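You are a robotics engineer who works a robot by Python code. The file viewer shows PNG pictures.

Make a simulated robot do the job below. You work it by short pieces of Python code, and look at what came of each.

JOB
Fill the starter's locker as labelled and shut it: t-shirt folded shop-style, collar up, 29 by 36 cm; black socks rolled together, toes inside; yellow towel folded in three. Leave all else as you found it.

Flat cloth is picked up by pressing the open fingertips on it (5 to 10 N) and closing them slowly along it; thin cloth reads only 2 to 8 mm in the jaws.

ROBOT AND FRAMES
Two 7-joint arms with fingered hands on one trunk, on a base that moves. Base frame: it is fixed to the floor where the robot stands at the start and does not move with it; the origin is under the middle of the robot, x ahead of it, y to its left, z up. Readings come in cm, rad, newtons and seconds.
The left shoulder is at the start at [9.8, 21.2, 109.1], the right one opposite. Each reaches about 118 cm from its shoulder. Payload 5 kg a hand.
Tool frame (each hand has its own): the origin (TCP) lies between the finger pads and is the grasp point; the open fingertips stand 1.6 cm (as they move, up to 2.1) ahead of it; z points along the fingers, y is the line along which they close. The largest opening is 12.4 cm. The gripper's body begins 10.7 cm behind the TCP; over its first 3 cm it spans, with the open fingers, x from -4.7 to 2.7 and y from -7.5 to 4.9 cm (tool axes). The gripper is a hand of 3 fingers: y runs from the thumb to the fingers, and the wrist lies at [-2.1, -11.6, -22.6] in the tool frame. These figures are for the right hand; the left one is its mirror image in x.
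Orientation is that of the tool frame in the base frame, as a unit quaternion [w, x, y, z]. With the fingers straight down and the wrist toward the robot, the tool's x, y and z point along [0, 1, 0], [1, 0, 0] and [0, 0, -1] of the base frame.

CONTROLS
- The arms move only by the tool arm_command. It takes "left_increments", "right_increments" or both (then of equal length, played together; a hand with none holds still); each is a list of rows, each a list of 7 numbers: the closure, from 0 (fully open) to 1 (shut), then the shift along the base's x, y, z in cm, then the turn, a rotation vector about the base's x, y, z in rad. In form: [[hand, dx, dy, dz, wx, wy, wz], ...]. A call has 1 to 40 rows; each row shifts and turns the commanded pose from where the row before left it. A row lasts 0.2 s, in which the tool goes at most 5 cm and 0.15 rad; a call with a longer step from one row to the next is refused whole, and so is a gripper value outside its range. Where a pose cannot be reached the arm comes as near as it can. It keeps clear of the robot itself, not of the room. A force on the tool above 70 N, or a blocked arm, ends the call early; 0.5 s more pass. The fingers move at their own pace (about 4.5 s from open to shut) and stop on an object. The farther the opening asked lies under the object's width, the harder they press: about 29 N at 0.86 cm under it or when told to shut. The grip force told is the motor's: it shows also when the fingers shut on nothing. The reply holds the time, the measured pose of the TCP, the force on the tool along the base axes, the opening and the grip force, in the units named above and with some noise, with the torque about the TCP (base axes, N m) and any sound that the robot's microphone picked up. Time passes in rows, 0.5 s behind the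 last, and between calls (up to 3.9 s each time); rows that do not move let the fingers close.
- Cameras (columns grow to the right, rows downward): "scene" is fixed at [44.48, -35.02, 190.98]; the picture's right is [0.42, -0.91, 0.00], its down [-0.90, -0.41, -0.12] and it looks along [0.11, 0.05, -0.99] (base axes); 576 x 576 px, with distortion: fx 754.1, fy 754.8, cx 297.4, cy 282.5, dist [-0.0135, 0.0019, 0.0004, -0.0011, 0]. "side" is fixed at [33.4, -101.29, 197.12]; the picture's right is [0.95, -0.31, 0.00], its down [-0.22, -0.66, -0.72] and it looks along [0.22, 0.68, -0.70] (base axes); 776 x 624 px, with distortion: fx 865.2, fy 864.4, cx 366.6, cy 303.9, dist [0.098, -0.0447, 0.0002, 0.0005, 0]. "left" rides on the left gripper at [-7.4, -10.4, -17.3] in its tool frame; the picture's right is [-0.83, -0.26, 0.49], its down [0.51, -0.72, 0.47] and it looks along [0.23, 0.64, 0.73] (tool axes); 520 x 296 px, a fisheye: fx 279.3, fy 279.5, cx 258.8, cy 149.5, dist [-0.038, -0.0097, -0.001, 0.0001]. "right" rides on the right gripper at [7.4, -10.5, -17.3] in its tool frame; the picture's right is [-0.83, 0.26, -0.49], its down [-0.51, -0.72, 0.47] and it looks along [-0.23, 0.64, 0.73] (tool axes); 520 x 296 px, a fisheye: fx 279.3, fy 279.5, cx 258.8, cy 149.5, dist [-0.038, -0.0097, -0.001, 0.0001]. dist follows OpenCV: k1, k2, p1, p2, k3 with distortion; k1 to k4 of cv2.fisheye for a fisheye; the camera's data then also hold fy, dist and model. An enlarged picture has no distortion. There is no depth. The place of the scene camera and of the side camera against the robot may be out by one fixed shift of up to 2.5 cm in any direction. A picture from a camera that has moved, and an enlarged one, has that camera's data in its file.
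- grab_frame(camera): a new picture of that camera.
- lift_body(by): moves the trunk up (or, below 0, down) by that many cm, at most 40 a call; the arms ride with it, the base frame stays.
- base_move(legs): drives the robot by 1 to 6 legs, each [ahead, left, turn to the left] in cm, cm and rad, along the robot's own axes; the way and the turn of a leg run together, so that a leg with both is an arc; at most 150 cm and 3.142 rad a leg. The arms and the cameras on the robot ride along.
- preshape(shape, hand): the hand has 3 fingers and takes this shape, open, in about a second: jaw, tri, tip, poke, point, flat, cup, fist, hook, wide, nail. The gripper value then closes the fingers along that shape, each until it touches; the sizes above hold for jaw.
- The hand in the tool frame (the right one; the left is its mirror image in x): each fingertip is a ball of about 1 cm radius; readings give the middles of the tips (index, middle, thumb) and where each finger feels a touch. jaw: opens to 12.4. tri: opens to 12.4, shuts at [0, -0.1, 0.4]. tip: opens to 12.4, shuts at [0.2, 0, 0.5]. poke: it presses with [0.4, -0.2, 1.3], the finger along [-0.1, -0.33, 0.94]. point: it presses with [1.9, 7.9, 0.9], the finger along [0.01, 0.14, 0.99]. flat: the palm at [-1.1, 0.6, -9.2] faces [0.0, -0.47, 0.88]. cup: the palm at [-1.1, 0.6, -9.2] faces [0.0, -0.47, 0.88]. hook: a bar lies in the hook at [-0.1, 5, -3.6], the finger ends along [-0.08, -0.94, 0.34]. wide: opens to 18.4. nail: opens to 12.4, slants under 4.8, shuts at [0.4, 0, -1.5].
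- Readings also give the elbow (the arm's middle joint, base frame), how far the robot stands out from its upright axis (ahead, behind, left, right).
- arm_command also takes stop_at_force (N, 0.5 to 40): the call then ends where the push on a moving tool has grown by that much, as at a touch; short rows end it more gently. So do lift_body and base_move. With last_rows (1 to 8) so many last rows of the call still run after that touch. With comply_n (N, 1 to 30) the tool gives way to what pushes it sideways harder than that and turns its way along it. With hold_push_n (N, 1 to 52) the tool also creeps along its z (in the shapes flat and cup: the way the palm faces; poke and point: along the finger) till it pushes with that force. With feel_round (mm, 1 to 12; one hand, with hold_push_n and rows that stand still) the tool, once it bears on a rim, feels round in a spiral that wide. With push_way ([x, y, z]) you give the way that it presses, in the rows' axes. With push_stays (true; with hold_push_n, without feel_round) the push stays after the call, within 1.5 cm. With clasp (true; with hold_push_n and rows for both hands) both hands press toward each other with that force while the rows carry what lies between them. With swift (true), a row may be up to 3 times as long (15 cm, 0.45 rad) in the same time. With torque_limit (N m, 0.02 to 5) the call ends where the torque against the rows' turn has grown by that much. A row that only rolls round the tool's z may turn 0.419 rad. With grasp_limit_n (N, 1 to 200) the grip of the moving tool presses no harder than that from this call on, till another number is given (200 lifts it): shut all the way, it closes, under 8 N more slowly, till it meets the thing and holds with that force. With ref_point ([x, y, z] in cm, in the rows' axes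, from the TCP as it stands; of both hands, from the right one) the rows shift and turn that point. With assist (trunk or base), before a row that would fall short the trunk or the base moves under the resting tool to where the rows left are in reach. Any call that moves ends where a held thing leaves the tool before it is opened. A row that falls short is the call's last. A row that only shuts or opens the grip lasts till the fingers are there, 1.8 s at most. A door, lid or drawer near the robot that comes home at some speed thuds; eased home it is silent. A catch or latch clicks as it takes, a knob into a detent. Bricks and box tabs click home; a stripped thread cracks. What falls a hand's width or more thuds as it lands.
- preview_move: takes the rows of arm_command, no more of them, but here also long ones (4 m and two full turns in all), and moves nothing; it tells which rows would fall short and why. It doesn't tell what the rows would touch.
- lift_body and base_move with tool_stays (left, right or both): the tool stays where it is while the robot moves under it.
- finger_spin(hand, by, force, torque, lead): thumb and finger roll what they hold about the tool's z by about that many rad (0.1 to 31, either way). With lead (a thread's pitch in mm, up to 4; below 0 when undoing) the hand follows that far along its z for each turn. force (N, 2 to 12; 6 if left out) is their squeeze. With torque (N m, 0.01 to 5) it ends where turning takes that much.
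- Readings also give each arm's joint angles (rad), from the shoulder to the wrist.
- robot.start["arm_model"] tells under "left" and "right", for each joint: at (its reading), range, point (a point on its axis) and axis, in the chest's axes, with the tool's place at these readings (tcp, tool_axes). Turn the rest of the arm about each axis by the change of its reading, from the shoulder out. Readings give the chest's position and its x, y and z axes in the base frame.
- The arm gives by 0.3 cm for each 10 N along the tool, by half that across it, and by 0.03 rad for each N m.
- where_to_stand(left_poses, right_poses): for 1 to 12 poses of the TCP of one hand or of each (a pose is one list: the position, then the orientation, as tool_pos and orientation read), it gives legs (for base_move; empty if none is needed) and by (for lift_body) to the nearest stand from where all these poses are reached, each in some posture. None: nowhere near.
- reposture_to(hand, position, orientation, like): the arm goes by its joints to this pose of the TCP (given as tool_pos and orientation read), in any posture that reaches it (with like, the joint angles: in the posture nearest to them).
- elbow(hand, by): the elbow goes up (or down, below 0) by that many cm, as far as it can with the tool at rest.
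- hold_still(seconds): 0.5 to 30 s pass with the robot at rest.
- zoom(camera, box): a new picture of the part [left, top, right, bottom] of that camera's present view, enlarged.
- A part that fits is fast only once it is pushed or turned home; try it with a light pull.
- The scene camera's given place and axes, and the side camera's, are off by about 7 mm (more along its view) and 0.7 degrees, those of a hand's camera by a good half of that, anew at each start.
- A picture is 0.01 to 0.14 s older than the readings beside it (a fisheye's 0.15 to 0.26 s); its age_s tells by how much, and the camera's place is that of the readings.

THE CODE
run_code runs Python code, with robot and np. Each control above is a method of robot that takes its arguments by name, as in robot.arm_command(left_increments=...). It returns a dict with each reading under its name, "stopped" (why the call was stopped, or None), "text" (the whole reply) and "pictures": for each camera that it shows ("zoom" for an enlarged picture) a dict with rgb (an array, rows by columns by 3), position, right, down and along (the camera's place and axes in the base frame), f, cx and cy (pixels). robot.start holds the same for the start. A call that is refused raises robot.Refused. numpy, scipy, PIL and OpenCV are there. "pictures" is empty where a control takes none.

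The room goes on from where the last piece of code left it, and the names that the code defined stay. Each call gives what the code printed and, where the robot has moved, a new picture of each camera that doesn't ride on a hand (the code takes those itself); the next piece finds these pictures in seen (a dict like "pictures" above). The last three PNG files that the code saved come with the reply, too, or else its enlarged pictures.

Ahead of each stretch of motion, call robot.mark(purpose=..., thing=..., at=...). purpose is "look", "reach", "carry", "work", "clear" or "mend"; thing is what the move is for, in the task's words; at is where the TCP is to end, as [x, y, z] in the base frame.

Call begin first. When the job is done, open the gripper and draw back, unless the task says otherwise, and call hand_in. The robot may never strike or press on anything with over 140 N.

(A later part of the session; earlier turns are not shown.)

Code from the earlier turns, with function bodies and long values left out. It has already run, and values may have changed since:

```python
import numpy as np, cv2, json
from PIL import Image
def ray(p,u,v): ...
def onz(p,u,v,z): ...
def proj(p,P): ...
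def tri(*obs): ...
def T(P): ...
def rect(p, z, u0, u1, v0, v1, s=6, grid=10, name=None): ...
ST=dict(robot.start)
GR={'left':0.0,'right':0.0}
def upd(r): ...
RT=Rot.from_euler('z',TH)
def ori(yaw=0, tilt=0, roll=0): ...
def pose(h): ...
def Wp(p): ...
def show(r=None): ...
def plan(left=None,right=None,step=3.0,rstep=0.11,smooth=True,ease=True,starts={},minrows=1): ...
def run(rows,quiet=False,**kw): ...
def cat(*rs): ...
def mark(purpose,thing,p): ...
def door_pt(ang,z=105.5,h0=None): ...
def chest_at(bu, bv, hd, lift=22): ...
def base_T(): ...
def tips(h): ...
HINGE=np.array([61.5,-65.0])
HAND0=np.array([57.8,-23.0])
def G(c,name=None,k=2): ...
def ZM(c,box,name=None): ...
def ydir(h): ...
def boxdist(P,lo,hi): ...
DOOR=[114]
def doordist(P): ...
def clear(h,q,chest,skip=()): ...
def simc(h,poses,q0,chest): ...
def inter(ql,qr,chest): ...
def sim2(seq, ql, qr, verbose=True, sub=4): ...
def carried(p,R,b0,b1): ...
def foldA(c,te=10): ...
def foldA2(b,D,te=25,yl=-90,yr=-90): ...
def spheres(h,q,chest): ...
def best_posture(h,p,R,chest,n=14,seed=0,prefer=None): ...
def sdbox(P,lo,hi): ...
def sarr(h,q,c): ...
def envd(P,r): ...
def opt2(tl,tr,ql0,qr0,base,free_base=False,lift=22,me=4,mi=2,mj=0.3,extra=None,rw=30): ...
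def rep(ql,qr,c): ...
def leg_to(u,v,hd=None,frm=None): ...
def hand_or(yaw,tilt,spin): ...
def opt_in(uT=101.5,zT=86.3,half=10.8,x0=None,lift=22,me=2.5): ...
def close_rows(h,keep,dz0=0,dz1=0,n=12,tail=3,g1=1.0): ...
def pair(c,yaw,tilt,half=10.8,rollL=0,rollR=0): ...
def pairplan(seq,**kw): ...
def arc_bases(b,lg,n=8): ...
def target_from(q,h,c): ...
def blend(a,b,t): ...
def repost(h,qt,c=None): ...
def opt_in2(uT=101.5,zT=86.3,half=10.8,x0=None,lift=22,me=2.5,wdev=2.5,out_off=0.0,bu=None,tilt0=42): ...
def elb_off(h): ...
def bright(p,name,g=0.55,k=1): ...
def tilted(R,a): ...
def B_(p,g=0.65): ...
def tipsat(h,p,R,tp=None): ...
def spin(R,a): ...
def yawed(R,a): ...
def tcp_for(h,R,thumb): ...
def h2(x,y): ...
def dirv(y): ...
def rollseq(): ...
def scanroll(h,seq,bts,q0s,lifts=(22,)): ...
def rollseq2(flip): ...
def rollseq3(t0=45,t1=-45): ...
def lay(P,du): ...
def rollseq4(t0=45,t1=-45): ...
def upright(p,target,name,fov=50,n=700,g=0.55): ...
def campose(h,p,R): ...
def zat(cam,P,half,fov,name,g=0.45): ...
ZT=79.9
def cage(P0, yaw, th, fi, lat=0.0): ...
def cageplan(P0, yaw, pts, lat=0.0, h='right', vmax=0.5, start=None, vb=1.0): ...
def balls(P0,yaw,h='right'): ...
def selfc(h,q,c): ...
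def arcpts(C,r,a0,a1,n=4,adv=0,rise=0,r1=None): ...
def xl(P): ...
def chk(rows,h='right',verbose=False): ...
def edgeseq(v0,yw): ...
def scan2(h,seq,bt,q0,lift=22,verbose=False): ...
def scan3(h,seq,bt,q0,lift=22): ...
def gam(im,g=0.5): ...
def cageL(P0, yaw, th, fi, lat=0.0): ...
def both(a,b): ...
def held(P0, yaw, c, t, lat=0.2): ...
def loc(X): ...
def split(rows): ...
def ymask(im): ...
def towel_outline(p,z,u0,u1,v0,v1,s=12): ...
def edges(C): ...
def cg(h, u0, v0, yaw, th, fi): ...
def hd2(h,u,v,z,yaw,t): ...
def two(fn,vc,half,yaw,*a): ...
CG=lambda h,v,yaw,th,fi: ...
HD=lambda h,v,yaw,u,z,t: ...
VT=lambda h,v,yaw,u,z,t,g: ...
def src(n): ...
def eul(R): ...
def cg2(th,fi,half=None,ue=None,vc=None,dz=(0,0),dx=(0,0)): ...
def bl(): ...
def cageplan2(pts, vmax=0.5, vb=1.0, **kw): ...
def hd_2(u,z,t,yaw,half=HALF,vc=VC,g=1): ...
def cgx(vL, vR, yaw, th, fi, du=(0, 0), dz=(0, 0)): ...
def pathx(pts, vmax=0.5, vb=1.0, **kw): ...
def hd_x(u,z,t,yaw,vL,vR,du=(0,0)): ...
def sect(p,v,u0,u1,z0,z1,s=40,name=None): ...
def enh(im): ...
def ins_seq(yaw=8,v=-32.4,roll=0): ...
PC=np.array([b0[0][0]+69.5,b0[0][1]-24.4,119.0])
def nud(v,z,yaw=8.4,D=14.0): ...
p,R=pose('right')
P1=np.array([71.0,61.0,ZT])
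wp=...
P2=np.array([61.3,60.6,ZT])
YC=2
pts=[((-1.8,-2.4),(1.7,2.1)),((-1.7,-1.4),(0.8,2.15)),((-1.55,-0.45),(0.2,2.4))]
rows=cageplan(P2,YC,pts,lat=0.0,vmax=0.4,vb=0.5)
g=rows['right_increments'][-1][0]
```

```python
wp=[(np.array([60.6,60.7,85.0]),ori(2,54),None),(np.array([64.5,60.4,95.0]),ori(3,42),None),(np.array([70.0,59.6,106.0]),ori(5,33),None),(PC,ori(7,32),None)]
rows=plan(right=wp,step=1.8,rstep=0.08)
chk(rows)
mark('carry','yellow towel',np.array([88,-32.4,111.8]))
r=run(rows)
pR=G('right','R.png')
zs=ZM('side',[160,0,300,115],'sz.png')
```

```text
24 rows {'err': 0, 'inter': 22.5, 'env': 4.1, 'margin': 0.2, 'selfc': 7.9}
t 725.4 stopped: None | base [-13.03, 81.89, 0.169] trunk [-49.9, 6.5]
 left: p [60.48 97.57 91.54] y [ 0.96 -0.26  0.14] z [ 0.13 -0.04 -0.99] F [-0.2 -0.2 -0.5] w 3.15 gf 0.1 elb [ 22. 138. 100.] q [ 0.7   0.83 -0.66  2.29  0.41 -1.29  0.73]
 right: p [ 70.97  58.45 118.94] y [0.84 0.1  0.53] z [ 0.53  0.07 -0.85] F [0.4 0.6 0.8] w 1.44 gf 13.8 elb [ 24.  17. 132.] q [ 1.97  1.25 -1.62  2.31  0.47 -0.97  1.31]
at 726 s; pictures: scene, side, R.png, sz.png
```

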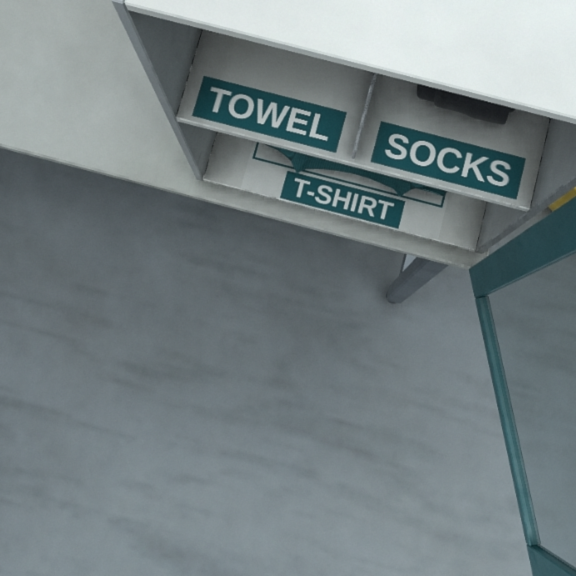

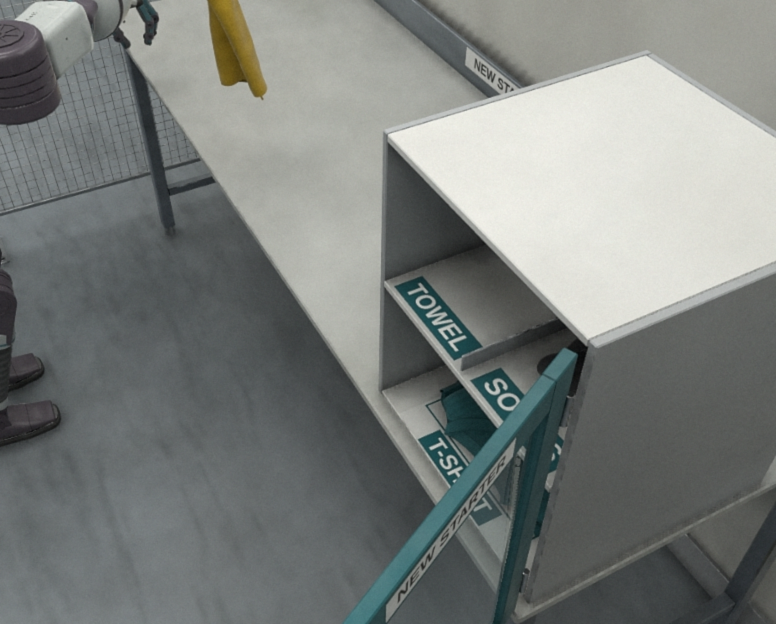

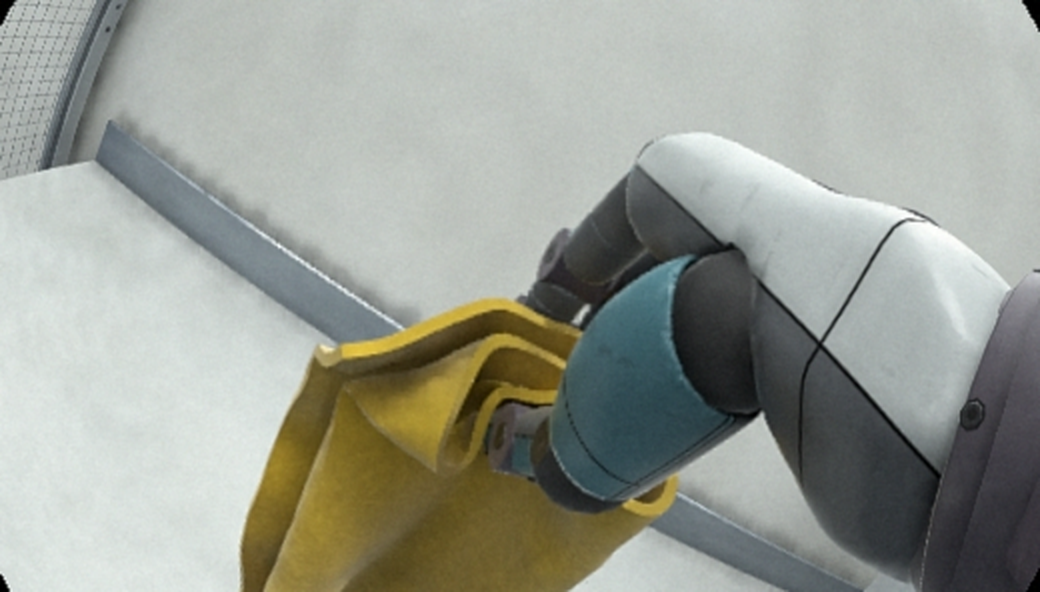

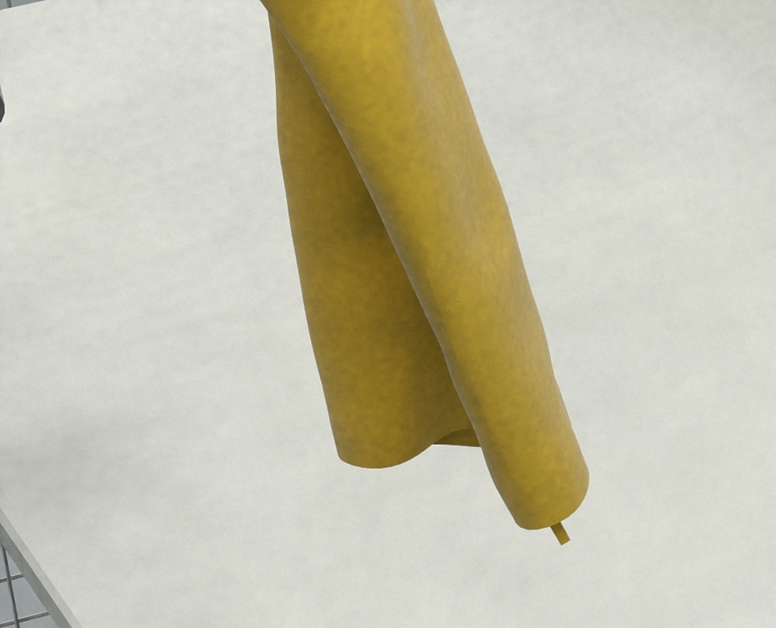

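```python
sd=G('side')
for (x,y),v in(((261,97),51),((228,84),65)):
    o,d=ray(sd,x,y); t=(v+1.2-T(o)[1])/T(d)[1]; print((T(o)+t*T(d)).round(1))
B2=(-19.0,-8.0); b0=base_T()
ql=np.array(ST['left_joint angles']);qr=np.array(ST['right_joint angles'])
for f in np.linspace(0.5,1,6):
    c=chest_at(b0[0][0]+(B2[0]-b0[0][0])*f,b0[0][1]+(B2[1]-b0[0][1])*f,0,22)
    print(round(f,1),clear('left',ql,c),clear('right',qr,c))
r=upd(robot.base_move(legs=[leg_to(*B2,0)])); show(r); print(base_T())
pR=G('right','R.png')
zs,_=zat('side',np.array([58,-32,108]),140,30,'sz.png',g=0.8)
```

```text
[74.5 52.2 97. ]
[72.  66.2 93.6]
0.5 {} {}
0.6 {} {}
0.7 {} {}
0.8 {} {}
0.9 {} {}
1.0 {} {}
t 734.6 stopped: None | base [-17.05, -11.54, 0.187] trunk [-49.9, 6.5]
 left: p [40.1   7.18 91.51] y [ 0.96 -0.25  0.14] z [ 0.14 -0.03 -0.99] F [-0.3 -0.2 -0.6] w 3.15 gf 0.1 elb [  1.  47. 100.] q [ 0.7   0.83 -0.66  2.29  0.41 -1.29  0.73]
 right: p [ 51.02 -31.79 118.93] y [0.84 0.11 0.53] z [ 0.52  0.07 -0.85] F [-0.3  0.2  0.8] w 1.44 gf 13.9 elb [  5. -73. 132.] q [ 1.97  1.25 -1.62  2.31  0.47 -0.98  1.31]
(array([-18.79,  -8.4 ]), np.float64(0.7143107689463946))
at 736 s; pictures: scene, side, R.png, sz.png
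```

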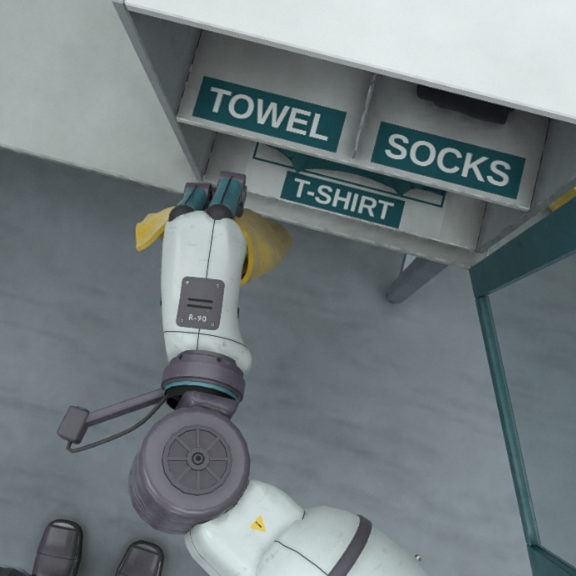

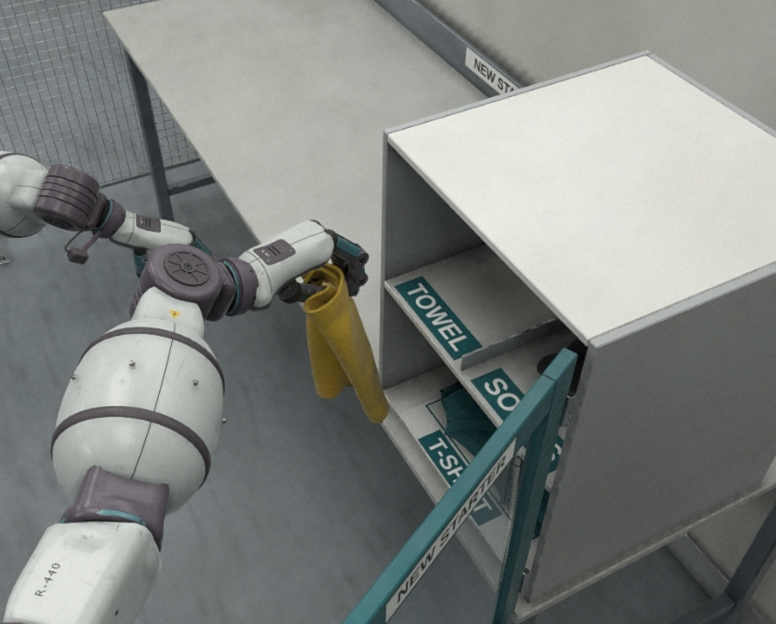

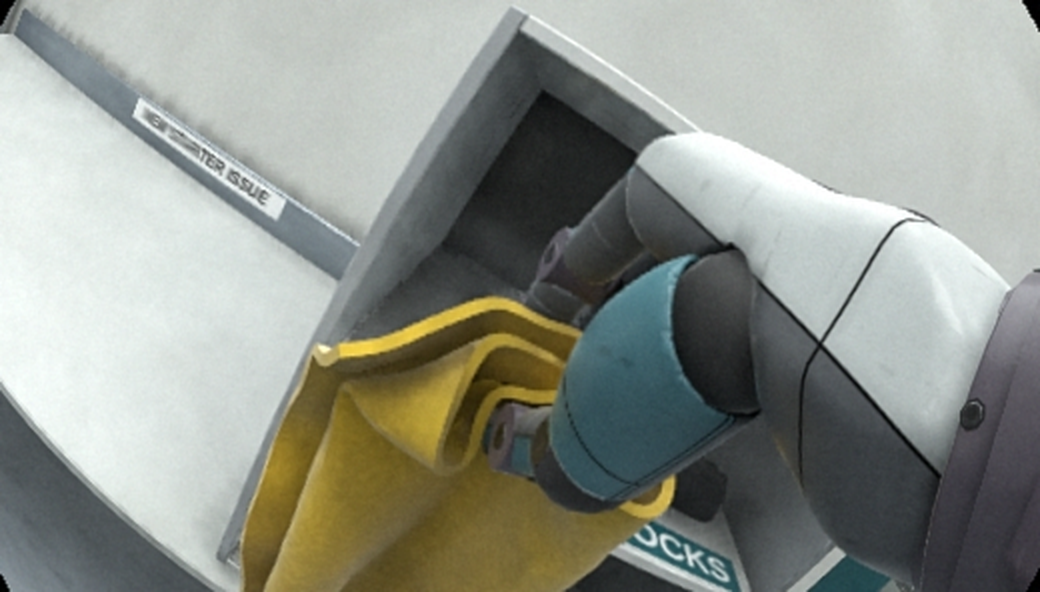

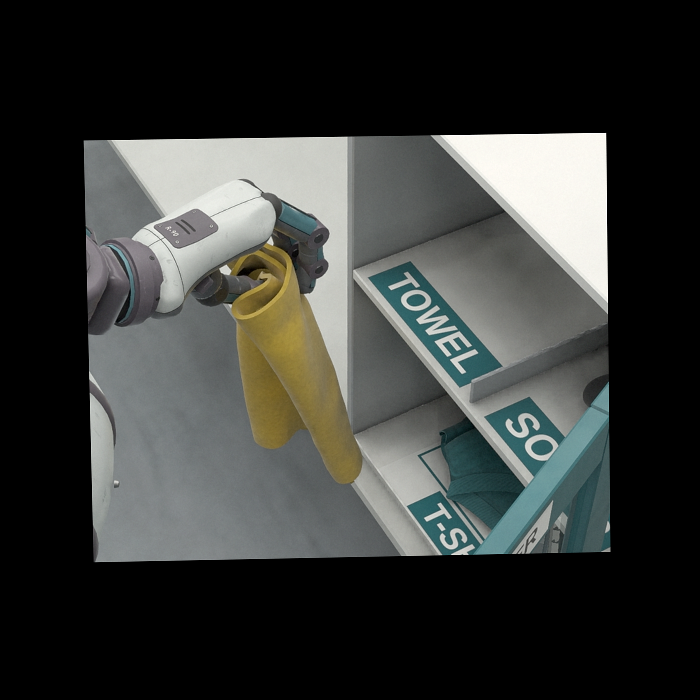

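```python
sc=G('scene'); sd=G('side')
p,R=pose('right'); Rt=RT.inv()*R
cam=p+Rt.apply([7.6,-11,-18.3]); print('cam model',cam.round(1))
print('cam corner scene',[T(onz(sc,x,y,cam[2]+1)).round(1) for x,y in((57,432),(72,406),(88,412),(80,443))])
print('right tube bottom',T(tri((sc,283,245),(sd,377,418))[0]).round(1))
# locker edges from the hand camera
for nm,(x,y) in(('top-left inner',(524,22)),):
    o,d=ray(pR,x/2,y/2); t=(63.5-T(o)[0])/T(d)[0]; print(nm,(T(o)+t*T(d)).round(1))
print('shelf left front (scene)',T(onz(sc,178,117,107.6)).round(1),'divider front',T(onz(sc,355,157,107.6)).round(1))
qr=np.array(ST['right_joint angles']); bt=(*base_T()[0],base_T()[1])
def ins_seq(v=-32.4,yaw=4,roll=4):
    return [(np.array([u,v,z]),ori(yaw,t,roll)) for u,z,t in((58,120,38),(66,118.5,41),(76,115.5,40),(84,113.3,37),(89.5,112.2,34),(93,113.3,38),(98,113.0,42))]
print(scan2('right',ins_seq(),bt,qr,verbose=True)[0])
```

```text
cam model [ 31.2 -26.8 128.7]
cam corner scene [array([ 29.3, -25.4, 129.7]), array([ 31.6, -26. , 129.7]), array([ 31.5, -27.4, 129.7]), array([ 29. , -27.5, 129.7])]
right tube bottom [ 54.3 -37.1  96.6]
top-left inner [ 63.5 -21.7 132.4]
shelf left front (scene) [ 63.5 -22.2 107.6] divider front [ 64.1 -43.  107.6]
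[ 58.  -32.4 120. ] [ 1.92  1.18 -1.59  2.17  0.31 -0.94  1.47] [  8. -72. 131.] {} 9.4
[ 66.  -32.4 118.5] [ 1.87  1.07 -1.59  1.97  0.2  -0.84  1.51] [ 13. -70. 130.] {'top': (2.6, 'hand')} 9.4
[ 76.  -32.4 115.5] [ 1.85  0.92 -1.61  1.67  0.21 -0.69  1.5 ] [ 19. -65. 129.] {'top': (4.6, 'hand')} 9.1
[ 84.  -32.4 113.3] [ 1.88  0.77 -1.66  1.38  0.34 -0.55  1.41] [ 24. -60. 129.] {'lwall': (2.3, 'cam'), 'top': (1.7, 'wrist')} 8.8
[ 89.5 -32.4 112.2] [ 1.93  0.63 -1.76  1.13  0.55 -0.43  1.28] [ 27. -55. 131.] {'lwall': (2.3, 'cam'), 'top': (1.4, 'wrist')} 8.4
[ 93.  -32.4 113.3] [ 1.89  0.57 -1.7   0.99  0.45 -0.36  1.32] [ 29. -52. 130.] {'lwall': (2.3, 'cam'), 'top': (1.8, 'wrist')} 8.2
[ 98.  -32.4 113. ] [ 1.84  0.43 -1.65  0.71  0.36 -0.21  1.35] [ 32. -46. 127.] {'lwall': (2.2, 'cam'), 'top': (2.2, 'fore')} 7.8
{'err': 0.0, 'm': 0.34, 'j': 4, 'env': 1.4, 'selfc': 7.8}
at 736 s; pictures: none, as the robot has not moved
```

```python
S=ins_seq()
rows=plan(right=[(p_,R_,None) for p_,R_ in S[:3]],step=1.6,rstep=0.06)
chk(rows)
r=run(rows,stop_at_force=8)
pR=G('right','R.png')
zs,_=zat('side',np.array([68,-32,109]),110,22,'sz.png',g=0.8)
zc=ZM('scene',[120,20,400,260],'sc.png')
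```

```text
18 rows {'err': 0, 'inter': 32.2, 'env': 2.3, 'margin': 0.22, 'selfc': 7.9}
t 746.5 stopped: None | base [-17.05, -11.52, 0.187] trunk [-49.9, 6.5]
 left: p [40.11  7.22 91.5 ] y [ 0.96 -0.25  0.14] z [ 0.14 -0.03 -0.99] F [-0.2 -0.1 -0.6] w 3.15 gf 0.0 elb [  1.  47. 100.] q [ 0.7   0.83 -0.66  2.29  0.41 -1.29  0.73]
 right: p [ 76.07 -32.38 115.48] y [0.77 0.01 0.64] z [ 0.64  0.1  -0.76] F [-0.1  0.8  1.3] w 1.45 gf 14.0 elb [ 19. -65. 128.] q [ 1.83  0.91 -1.58  1.67  0.21 -0.69  1.48]
at 747 s; pictures: scene, side, R.png, sz.png, sc.png
```

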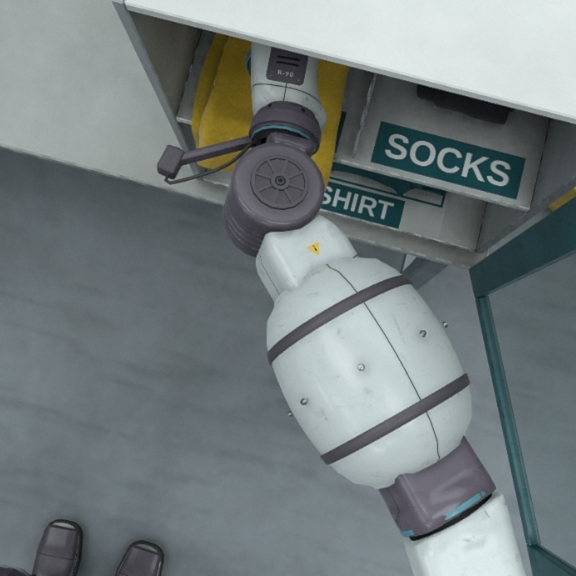

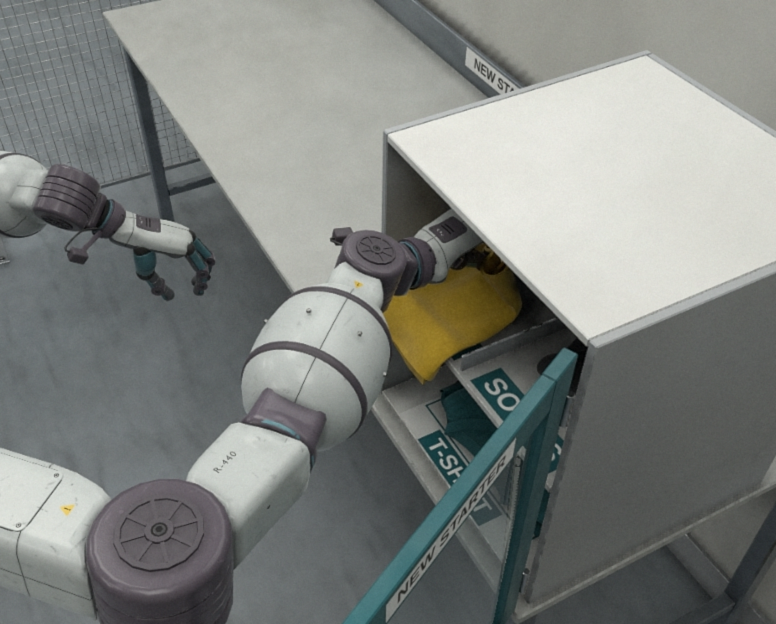

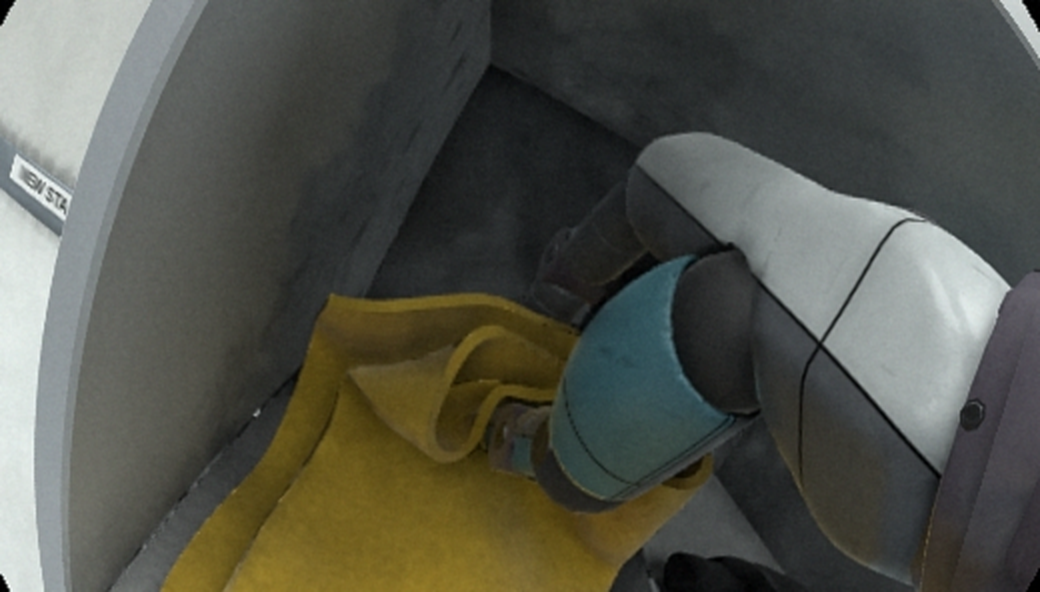

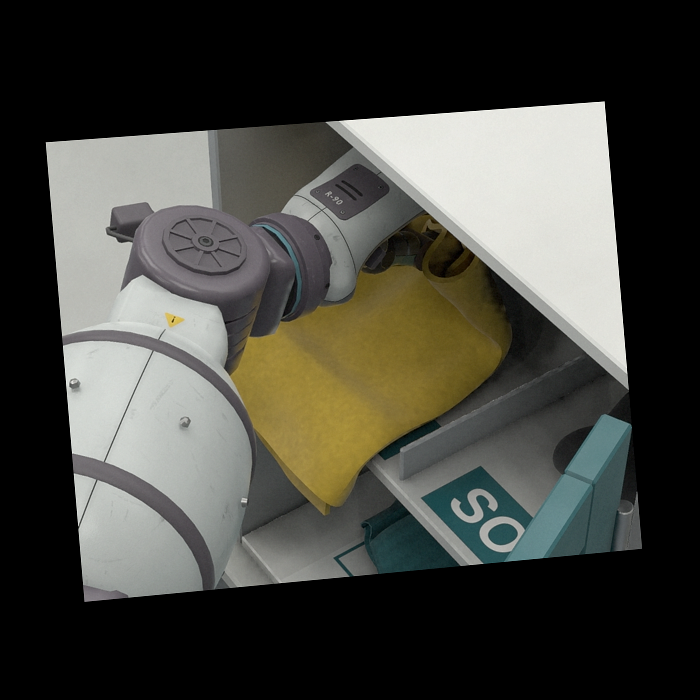

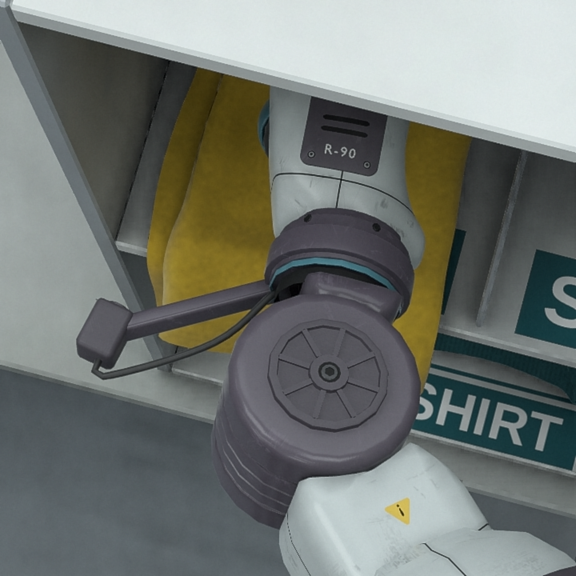

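```python
S=ins_seq(v=-32.7)
rows=plan(right=[(p_,R_,None) for p_,R_ in S[3:5]],step=1.6,rstep=0.06)
chk(rows,verbose=True)
r=run(rows,stop_at_force=8)
pR=G('right'); Image.fromarray(gam(cv2.resize(pR['rgb'],None,fx=2,fy=2,interpolation=cv2.INTER_CUBIC),0.6)).save('R.png')
zs,_=zat('side',np.array([74,-32,109]),100,20,'sz.png',g=0.6)
zc=ZM('scene',[120,20,400,260],'sc.png')
```

```text
11 rows {'err': 0, 'inter': 37.4, 'env': 1.4, 'margin': 0.22, 'selfc': 7.9}
   left [40.11  7.22 91.5 ] q [ 0.71  0.83 -0.66  2.29  0.41 -1.29  0.73] elb [  1.  47. 100.] wr [ 26.5  12.9 112.2] m0.22 j4 {}
   right [ 89.5 -32.7 112.2] q [ 1.91  0.63 -1.74  1.12  0.56 -0.42  1.26] elb [ 27. -55. 131.] wr [ 67.6 -37.2 124.2] m0.83 j3 {'lwall': (2.6, 'cam'), 'top': (1.4, 'wrist')}
   inter (42.8, 'upper', 'upper')
t 753.3 stopped: None | base [-17.05, -11.52, 0.187] trunk [-49.9, 6.5]
 left: p [40.13  7.23 91.51] y [ 0.96 -0.25  0.14] z [ 0.14 -0.03 -0.99] F [-0.2 -0.2 -0.4] w 3.15 gf 0.0 elb [  1.  47. 100.] q [ 0.71  0.83 -0.66  2.29  0.41 -1.29  0.73]
 right: p [ 89.46 -32.63 112.24] y [0.83 0.02 0.55] z [ 0.55  0.09 -0.83] F [0.4 0.9 1.5] w 1.43 gf 13.9 elb [ 27. -54. 131.] q [ 1.93  0.63 -1.76  1.12  0.56 -0.43  1.26]
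at 754 s; pictures: scene, side, R.png, sz.png, sc.png
```

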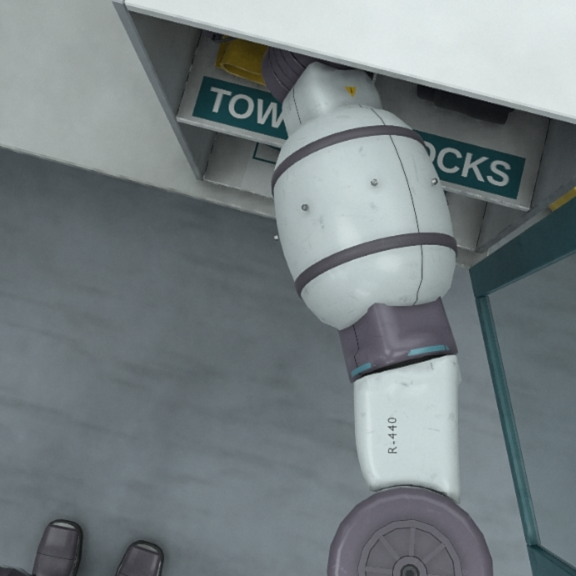

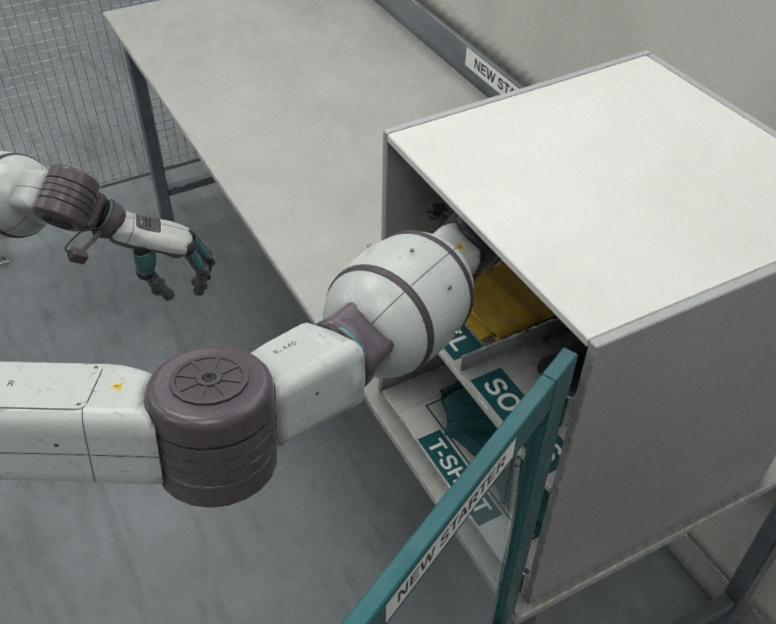

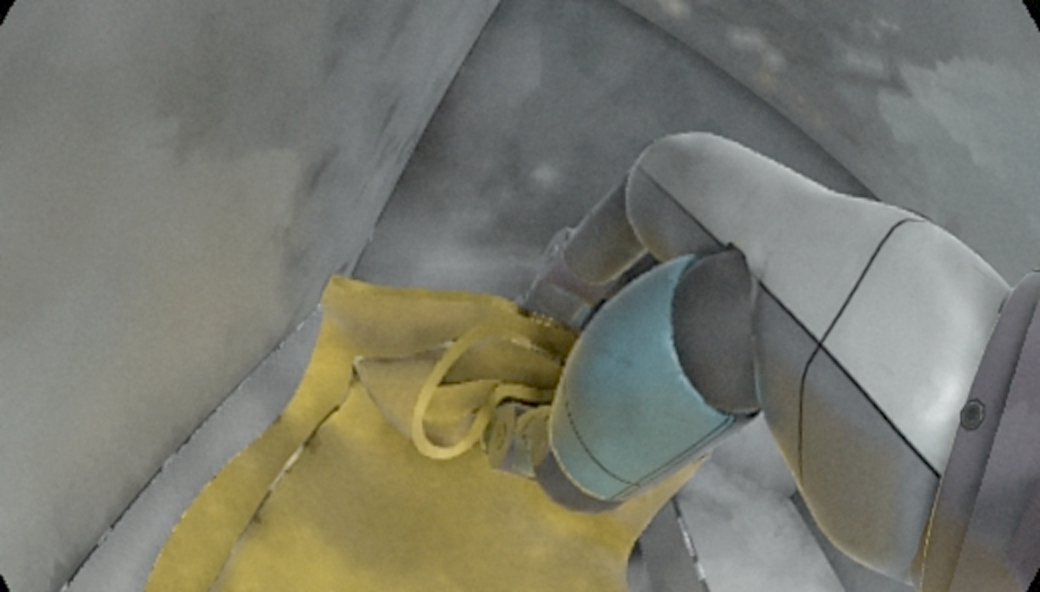

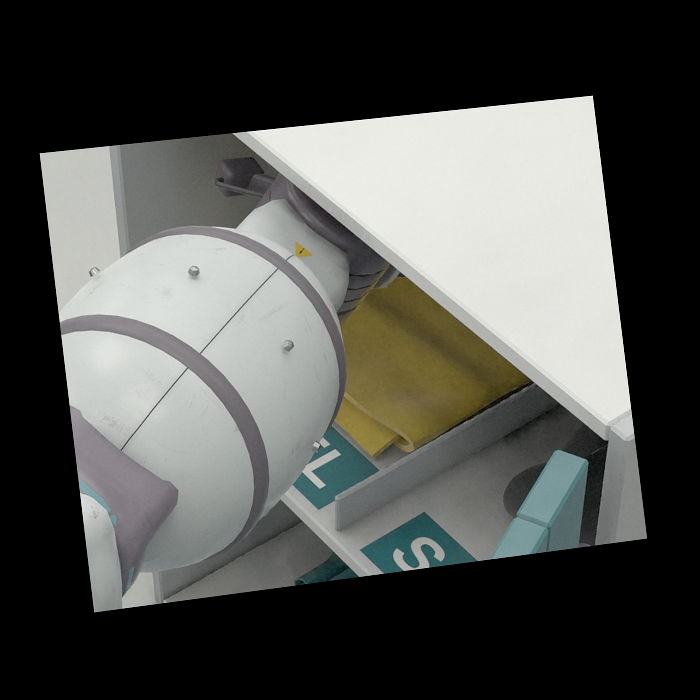

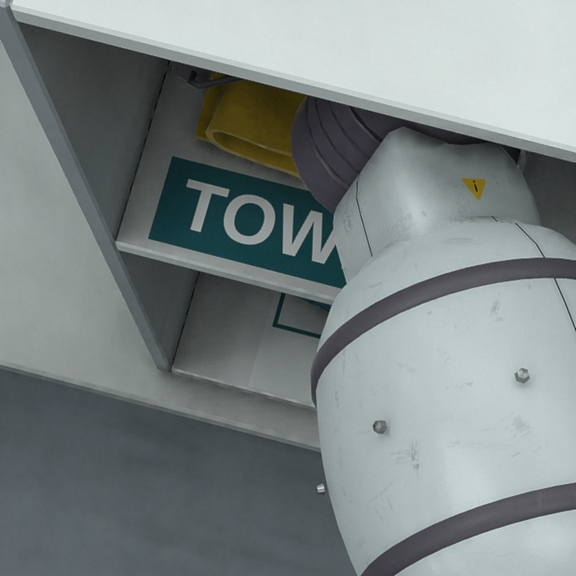

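```python
print(tips('right').round(2))
def thp(th,t,D,yaw=4,roll=4):
    R=ori(yaw,t,roll);Rt=RT.inv()*R
    return np.array(th,float)-Rt.apply([0,-D/2,0.28]),R,float(np.clip((14.35-D)/12.25,0,1))
TH0=tips('right')[2]
w=[thp(TH0+[-0.1,0,0],34,3.6),thp(TH0+[-0.1,0,0.1],37,6.0),thp(TH0+[-0.1,0,0.1],40,8.0)]
print([ (x[0].round(1),round(x[2],2)) for x in w])
r1={'right_increments':[[0.87,0,0,0,0,0,0]]*2}
GRs=GR['right'];GR['right']=0.87
r2=plan(right=w,step=0.3,rstep=0.03,ease=False,minrows=10); GR['right']=GRs
rows=cat(r1,r2); chk(rows,verbose=True)
mark('clear','yellow towel',w[-1][0])
r=run(rows,stop_at_force=8); print(tips('right').round(2))
pR=G('right'); Image.fromarray(gam(cv2.resize(pR['rgb'],None,fx=2,fy=2,interpolation=cv2.INTER_CUBIC),0.7)).save('R.png')
```

```text
[[ 90.92 -31.65 112.94]
 [ 90.85 -34.12 112.65]
 [ 88.64 -32.5  111.59]]
[(array([ 89.9, -32.5, 112.8]), 0.88), (array([ 90.8, -32.5, 113.7]), 0.68), (array([ 91.4, -32.5, 114.5]), 0.52)]
12 rows {'err': 0, 'inter': 42.6, 'env': 0.8, 'margin': 0.22, 'selfc': 7.9}
   left [40.13  7.23 91.51] q [ 0.71  0.83 -0.66  2.29  0.41 -1.29  0.73] elb [  1.  47. 100.] wr [ 26.5  12.9 112.2] m0.22 j4 {}
   right [ 91.43 -32.5  114.47] q [ 1.86  0.62 -1.63  1.09  0.34 -0.4   1.37] elb [ 28. -54. 129.] wr [ 68.3 -36.9 124.1] m0.93 j3 {'lwall': (2.3, 'cam'), 'top': (1.4, 'wrist')}
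   inter (42.6, 'upper', 'upper')
t 756.4 stopped: None | base [-17.05, -11.53, 0.187] trunk [-49.9, 6.5]
 left: p [40.11  7.2  91.53] y [ 0.96 -0.25  0.14] z [ 0.14 -0.03 -0.99] F [-0.2 -0.3 -0.3] w 3.15 gf 0.0 elb [  1.  47. 100.] q [ 0.71  0.83 -0.65  2.29  0.41 -1.29  0.73]
 right: p [ 91.37 -32.52 114.49] y [0.77 0.   0.64] z [ 0.64  0.1  -0.77] F [0.6 0.8 1.6] w 5.52 gf 0.0 elb [ 28. -54. 129.] q [ 1.85  0.62 -1.62  1.09  0.35 -0.41  1.36]
[[ 94.61 -31.58 116.7 ]
 [ 94.83 -33.99 116.53]
 [ 88.67 -32.5  111.67]]
at 756 s; pictures: scene, side, R.png
```

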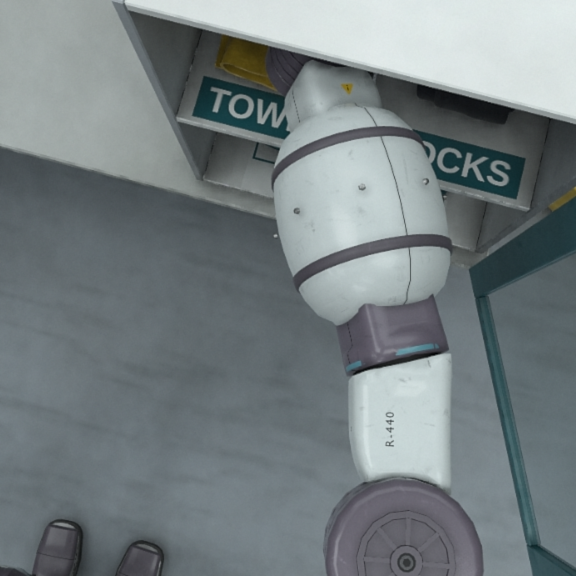

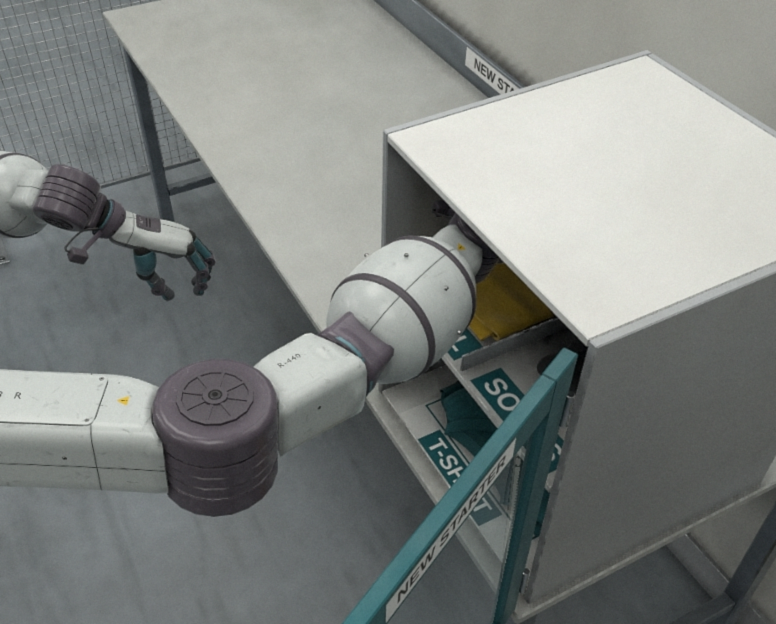

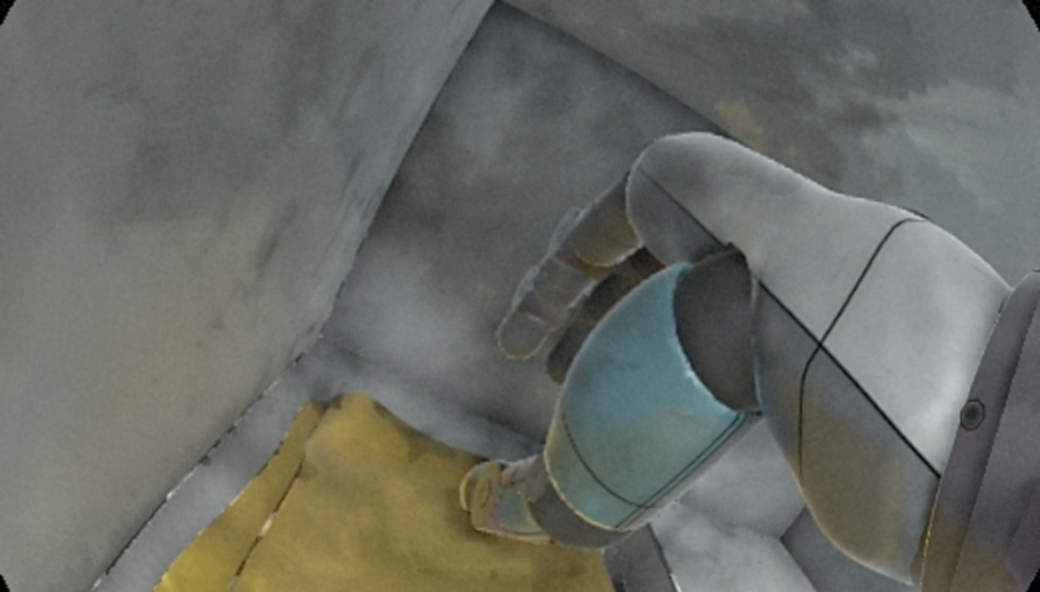

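```python
a=gam(rect(pR,109.2,64,108,-46,-18,s=16,grid=5),0.7)
wp=[(np.array([86,-32.6,115.3]),ori(4,42,4),0.5),(np.array([74,-32.8,116.8]),ori(4,38,3),0.5),(np.array([63,-33,118.0]),ori(3,28,0),0.5)]
rows=plan(right=wp,step=2.2,rstep=0.08)
chk(rows,verbose=True)
Image.fromarray(a).save('r.png')
```

```text
15 rows {'err': 0, 'inter': 36.1, 'env': 1.4, 'margin': 0.22, 'selfc': 7.9}
   left [40.11  7.2  91.53] q [ 0.71  0.83 -0.65  2.29  0.41 -1.29  0.72] elb [  1.  47. 100.] wr [ 26.5  12.9 112.2] m0.22 j4 {}
   right [ 63. -33. 118.] q [ 1.99  1.07 -1.64  1.99  0.57 -0.94  1.24] elb [ 13. -69. 133.] wr [ 42.3 -36.2 132.5] m0.53 j4 {'top': (2.6, 'hand')}
   inter (36.1, 'cam', 'cam')
at 756 s; pictures: r.png
```

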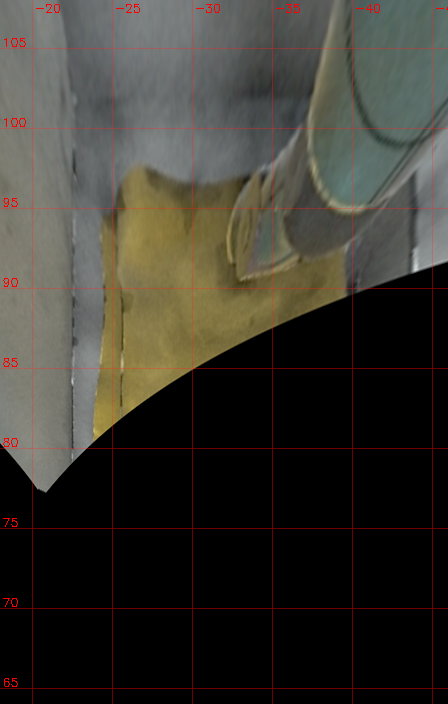

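```python
wp=[(np.array([86,-32.6,115.0]),ori(4,42,4),0.5),(np.array([74,-32.8,116.3]),ori(4,39,3),0.5),(np.array([62,-33,117.3]),ori(3,28,0),0.5)]
rows=plan(right=wp,step=2.4,rstep=0.08)
chk(rows)
mark('clear','yellow towel',wp[-1][0])
r=run(rows)
pR=G('right'); Image.fromarray(gam(cv2.resize(pR['rgb'],None,fx=2,fy=2,interpolation=cv2.INTER_CUBIC),0.7)).save('R.png')
zs,_=zat('side',np.array([76,-32,109]),90,18,'sz.png',g=0.6)
Image.fromarray(gam(rect(pR,109.2,62,108,-66,-18,s=16,grid=5),0.7)).save('r.png')
```

```text
14 rows {'err': 0, 'inter': 35.3, 'env': 1.4, 'margin': 0.22, 'selfc': 7.9}
t 759.6 stopped: None | base [-17.05, -11.52, 0.187] trunk [-49.9, 6.5]
 left: p [40.08  7.23 91.51] y [ 0.96 -0.25  0.14] z [ 0.13 -0.03 -0.99] F [-0.1 -0.1 -0.4] w 3.15 gf 0.1 elb [  1.  47. 100.] q [ 0.71  0.83 -0.65  2.29  0.41 -1.29  0.73]
 right: p [ 61.99 -33.04 117.29] y [0.88 0.05 0.47] z [ 0.47  0.03 -0.88] F [-0.1  0.6  0.7] w 6.08 gf 0.0 elb [ 12. -70. 133.] q [ 1.98  1.09 -1.64  2.02  0.55 -0.94  1.26]
at 760 s; pictures: scene, side, R.png, sz.png, r.png
```

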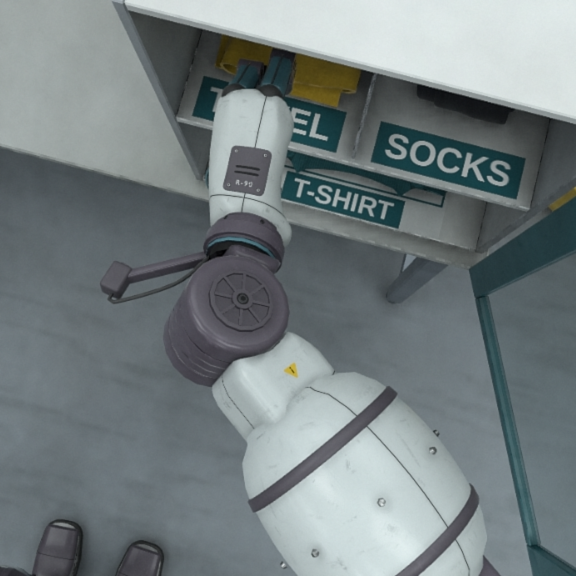

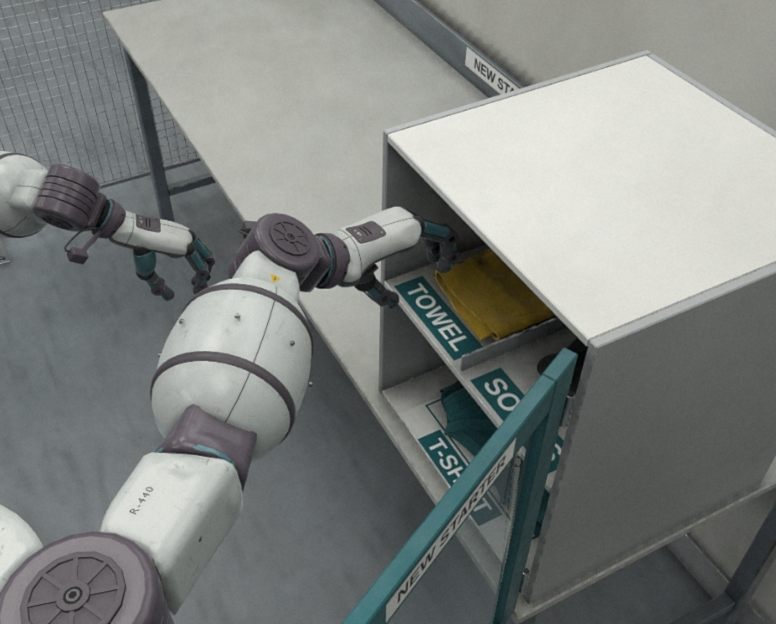

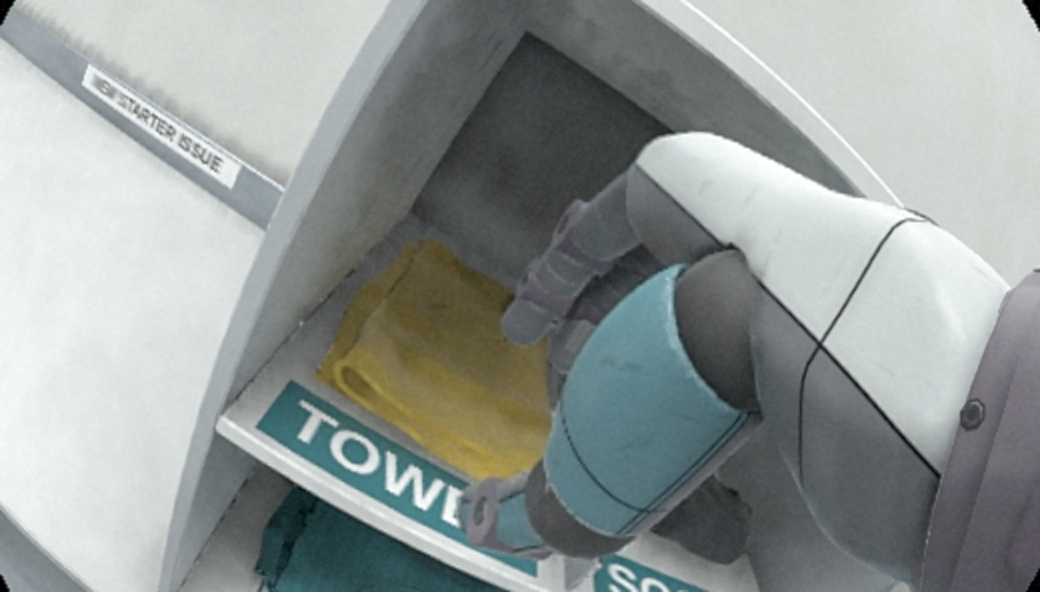

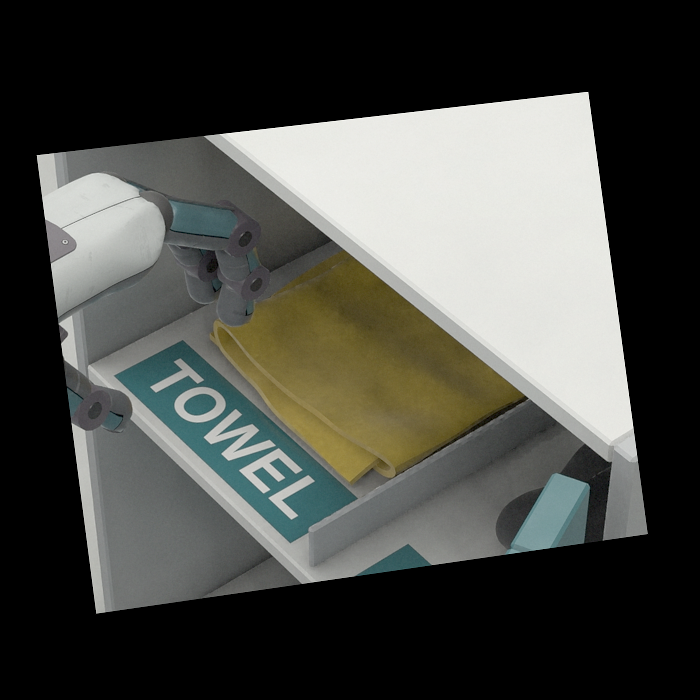

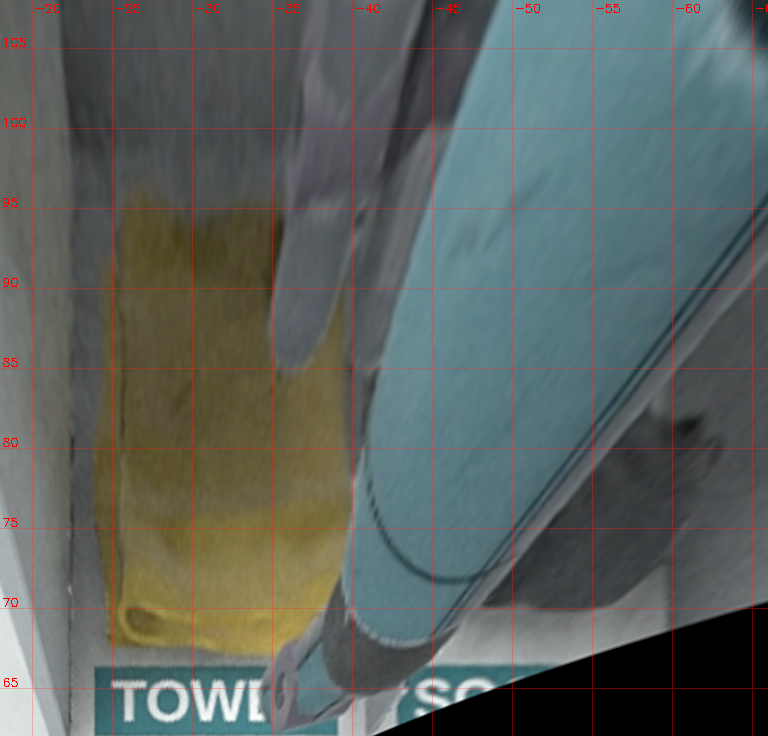

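```python
zr=ZM('right',[140,100,300,260]); Image.fromarray(gam(zr['rgb'],0.7)).save('zr.png')
zd=ZM('side',[330,330,640,624],'zd.png')
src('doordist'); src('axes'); print(DOOR,HINGE,HAND0)
sd=G('side'); sc=G('scene')
im=sd['rgb'].copy()
for a in (108,112,114,116,120):
    for zz in (98,112):
        x,y=proj(sd,Wp(door_pt(a,zz)))[0]; print(a,zz,door_pt(a,zz).round(1),(round(x),round(y)))
```

```text
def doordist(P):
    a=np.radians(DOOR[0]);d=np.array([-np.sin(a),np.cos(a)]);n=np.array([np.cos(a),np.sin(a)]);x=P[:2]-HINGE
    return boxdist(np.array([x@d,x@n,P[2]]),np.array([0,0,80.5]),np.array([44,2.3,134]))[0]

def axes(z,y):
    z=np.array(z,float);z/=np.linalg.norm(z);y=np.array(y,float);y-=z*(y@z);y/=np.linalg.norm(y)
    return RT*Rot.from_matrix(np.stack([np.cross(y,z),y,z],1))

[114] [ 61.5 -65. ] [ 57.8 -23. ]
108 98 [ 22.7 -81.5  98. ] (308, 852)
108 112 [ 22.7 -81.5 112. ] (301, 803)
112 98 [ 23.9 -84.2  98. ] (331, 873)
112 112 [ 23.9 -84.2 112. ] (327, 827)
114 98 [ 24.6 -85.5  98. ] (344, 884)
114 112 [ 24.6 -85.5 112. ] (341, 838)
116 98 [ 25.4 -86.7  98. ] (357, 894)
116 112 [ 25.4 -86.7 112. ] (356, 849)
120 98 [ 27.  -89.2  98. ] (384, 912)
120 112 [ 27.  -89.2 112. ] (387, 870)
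at 760 s; pictures: zr.png, zd.png
```

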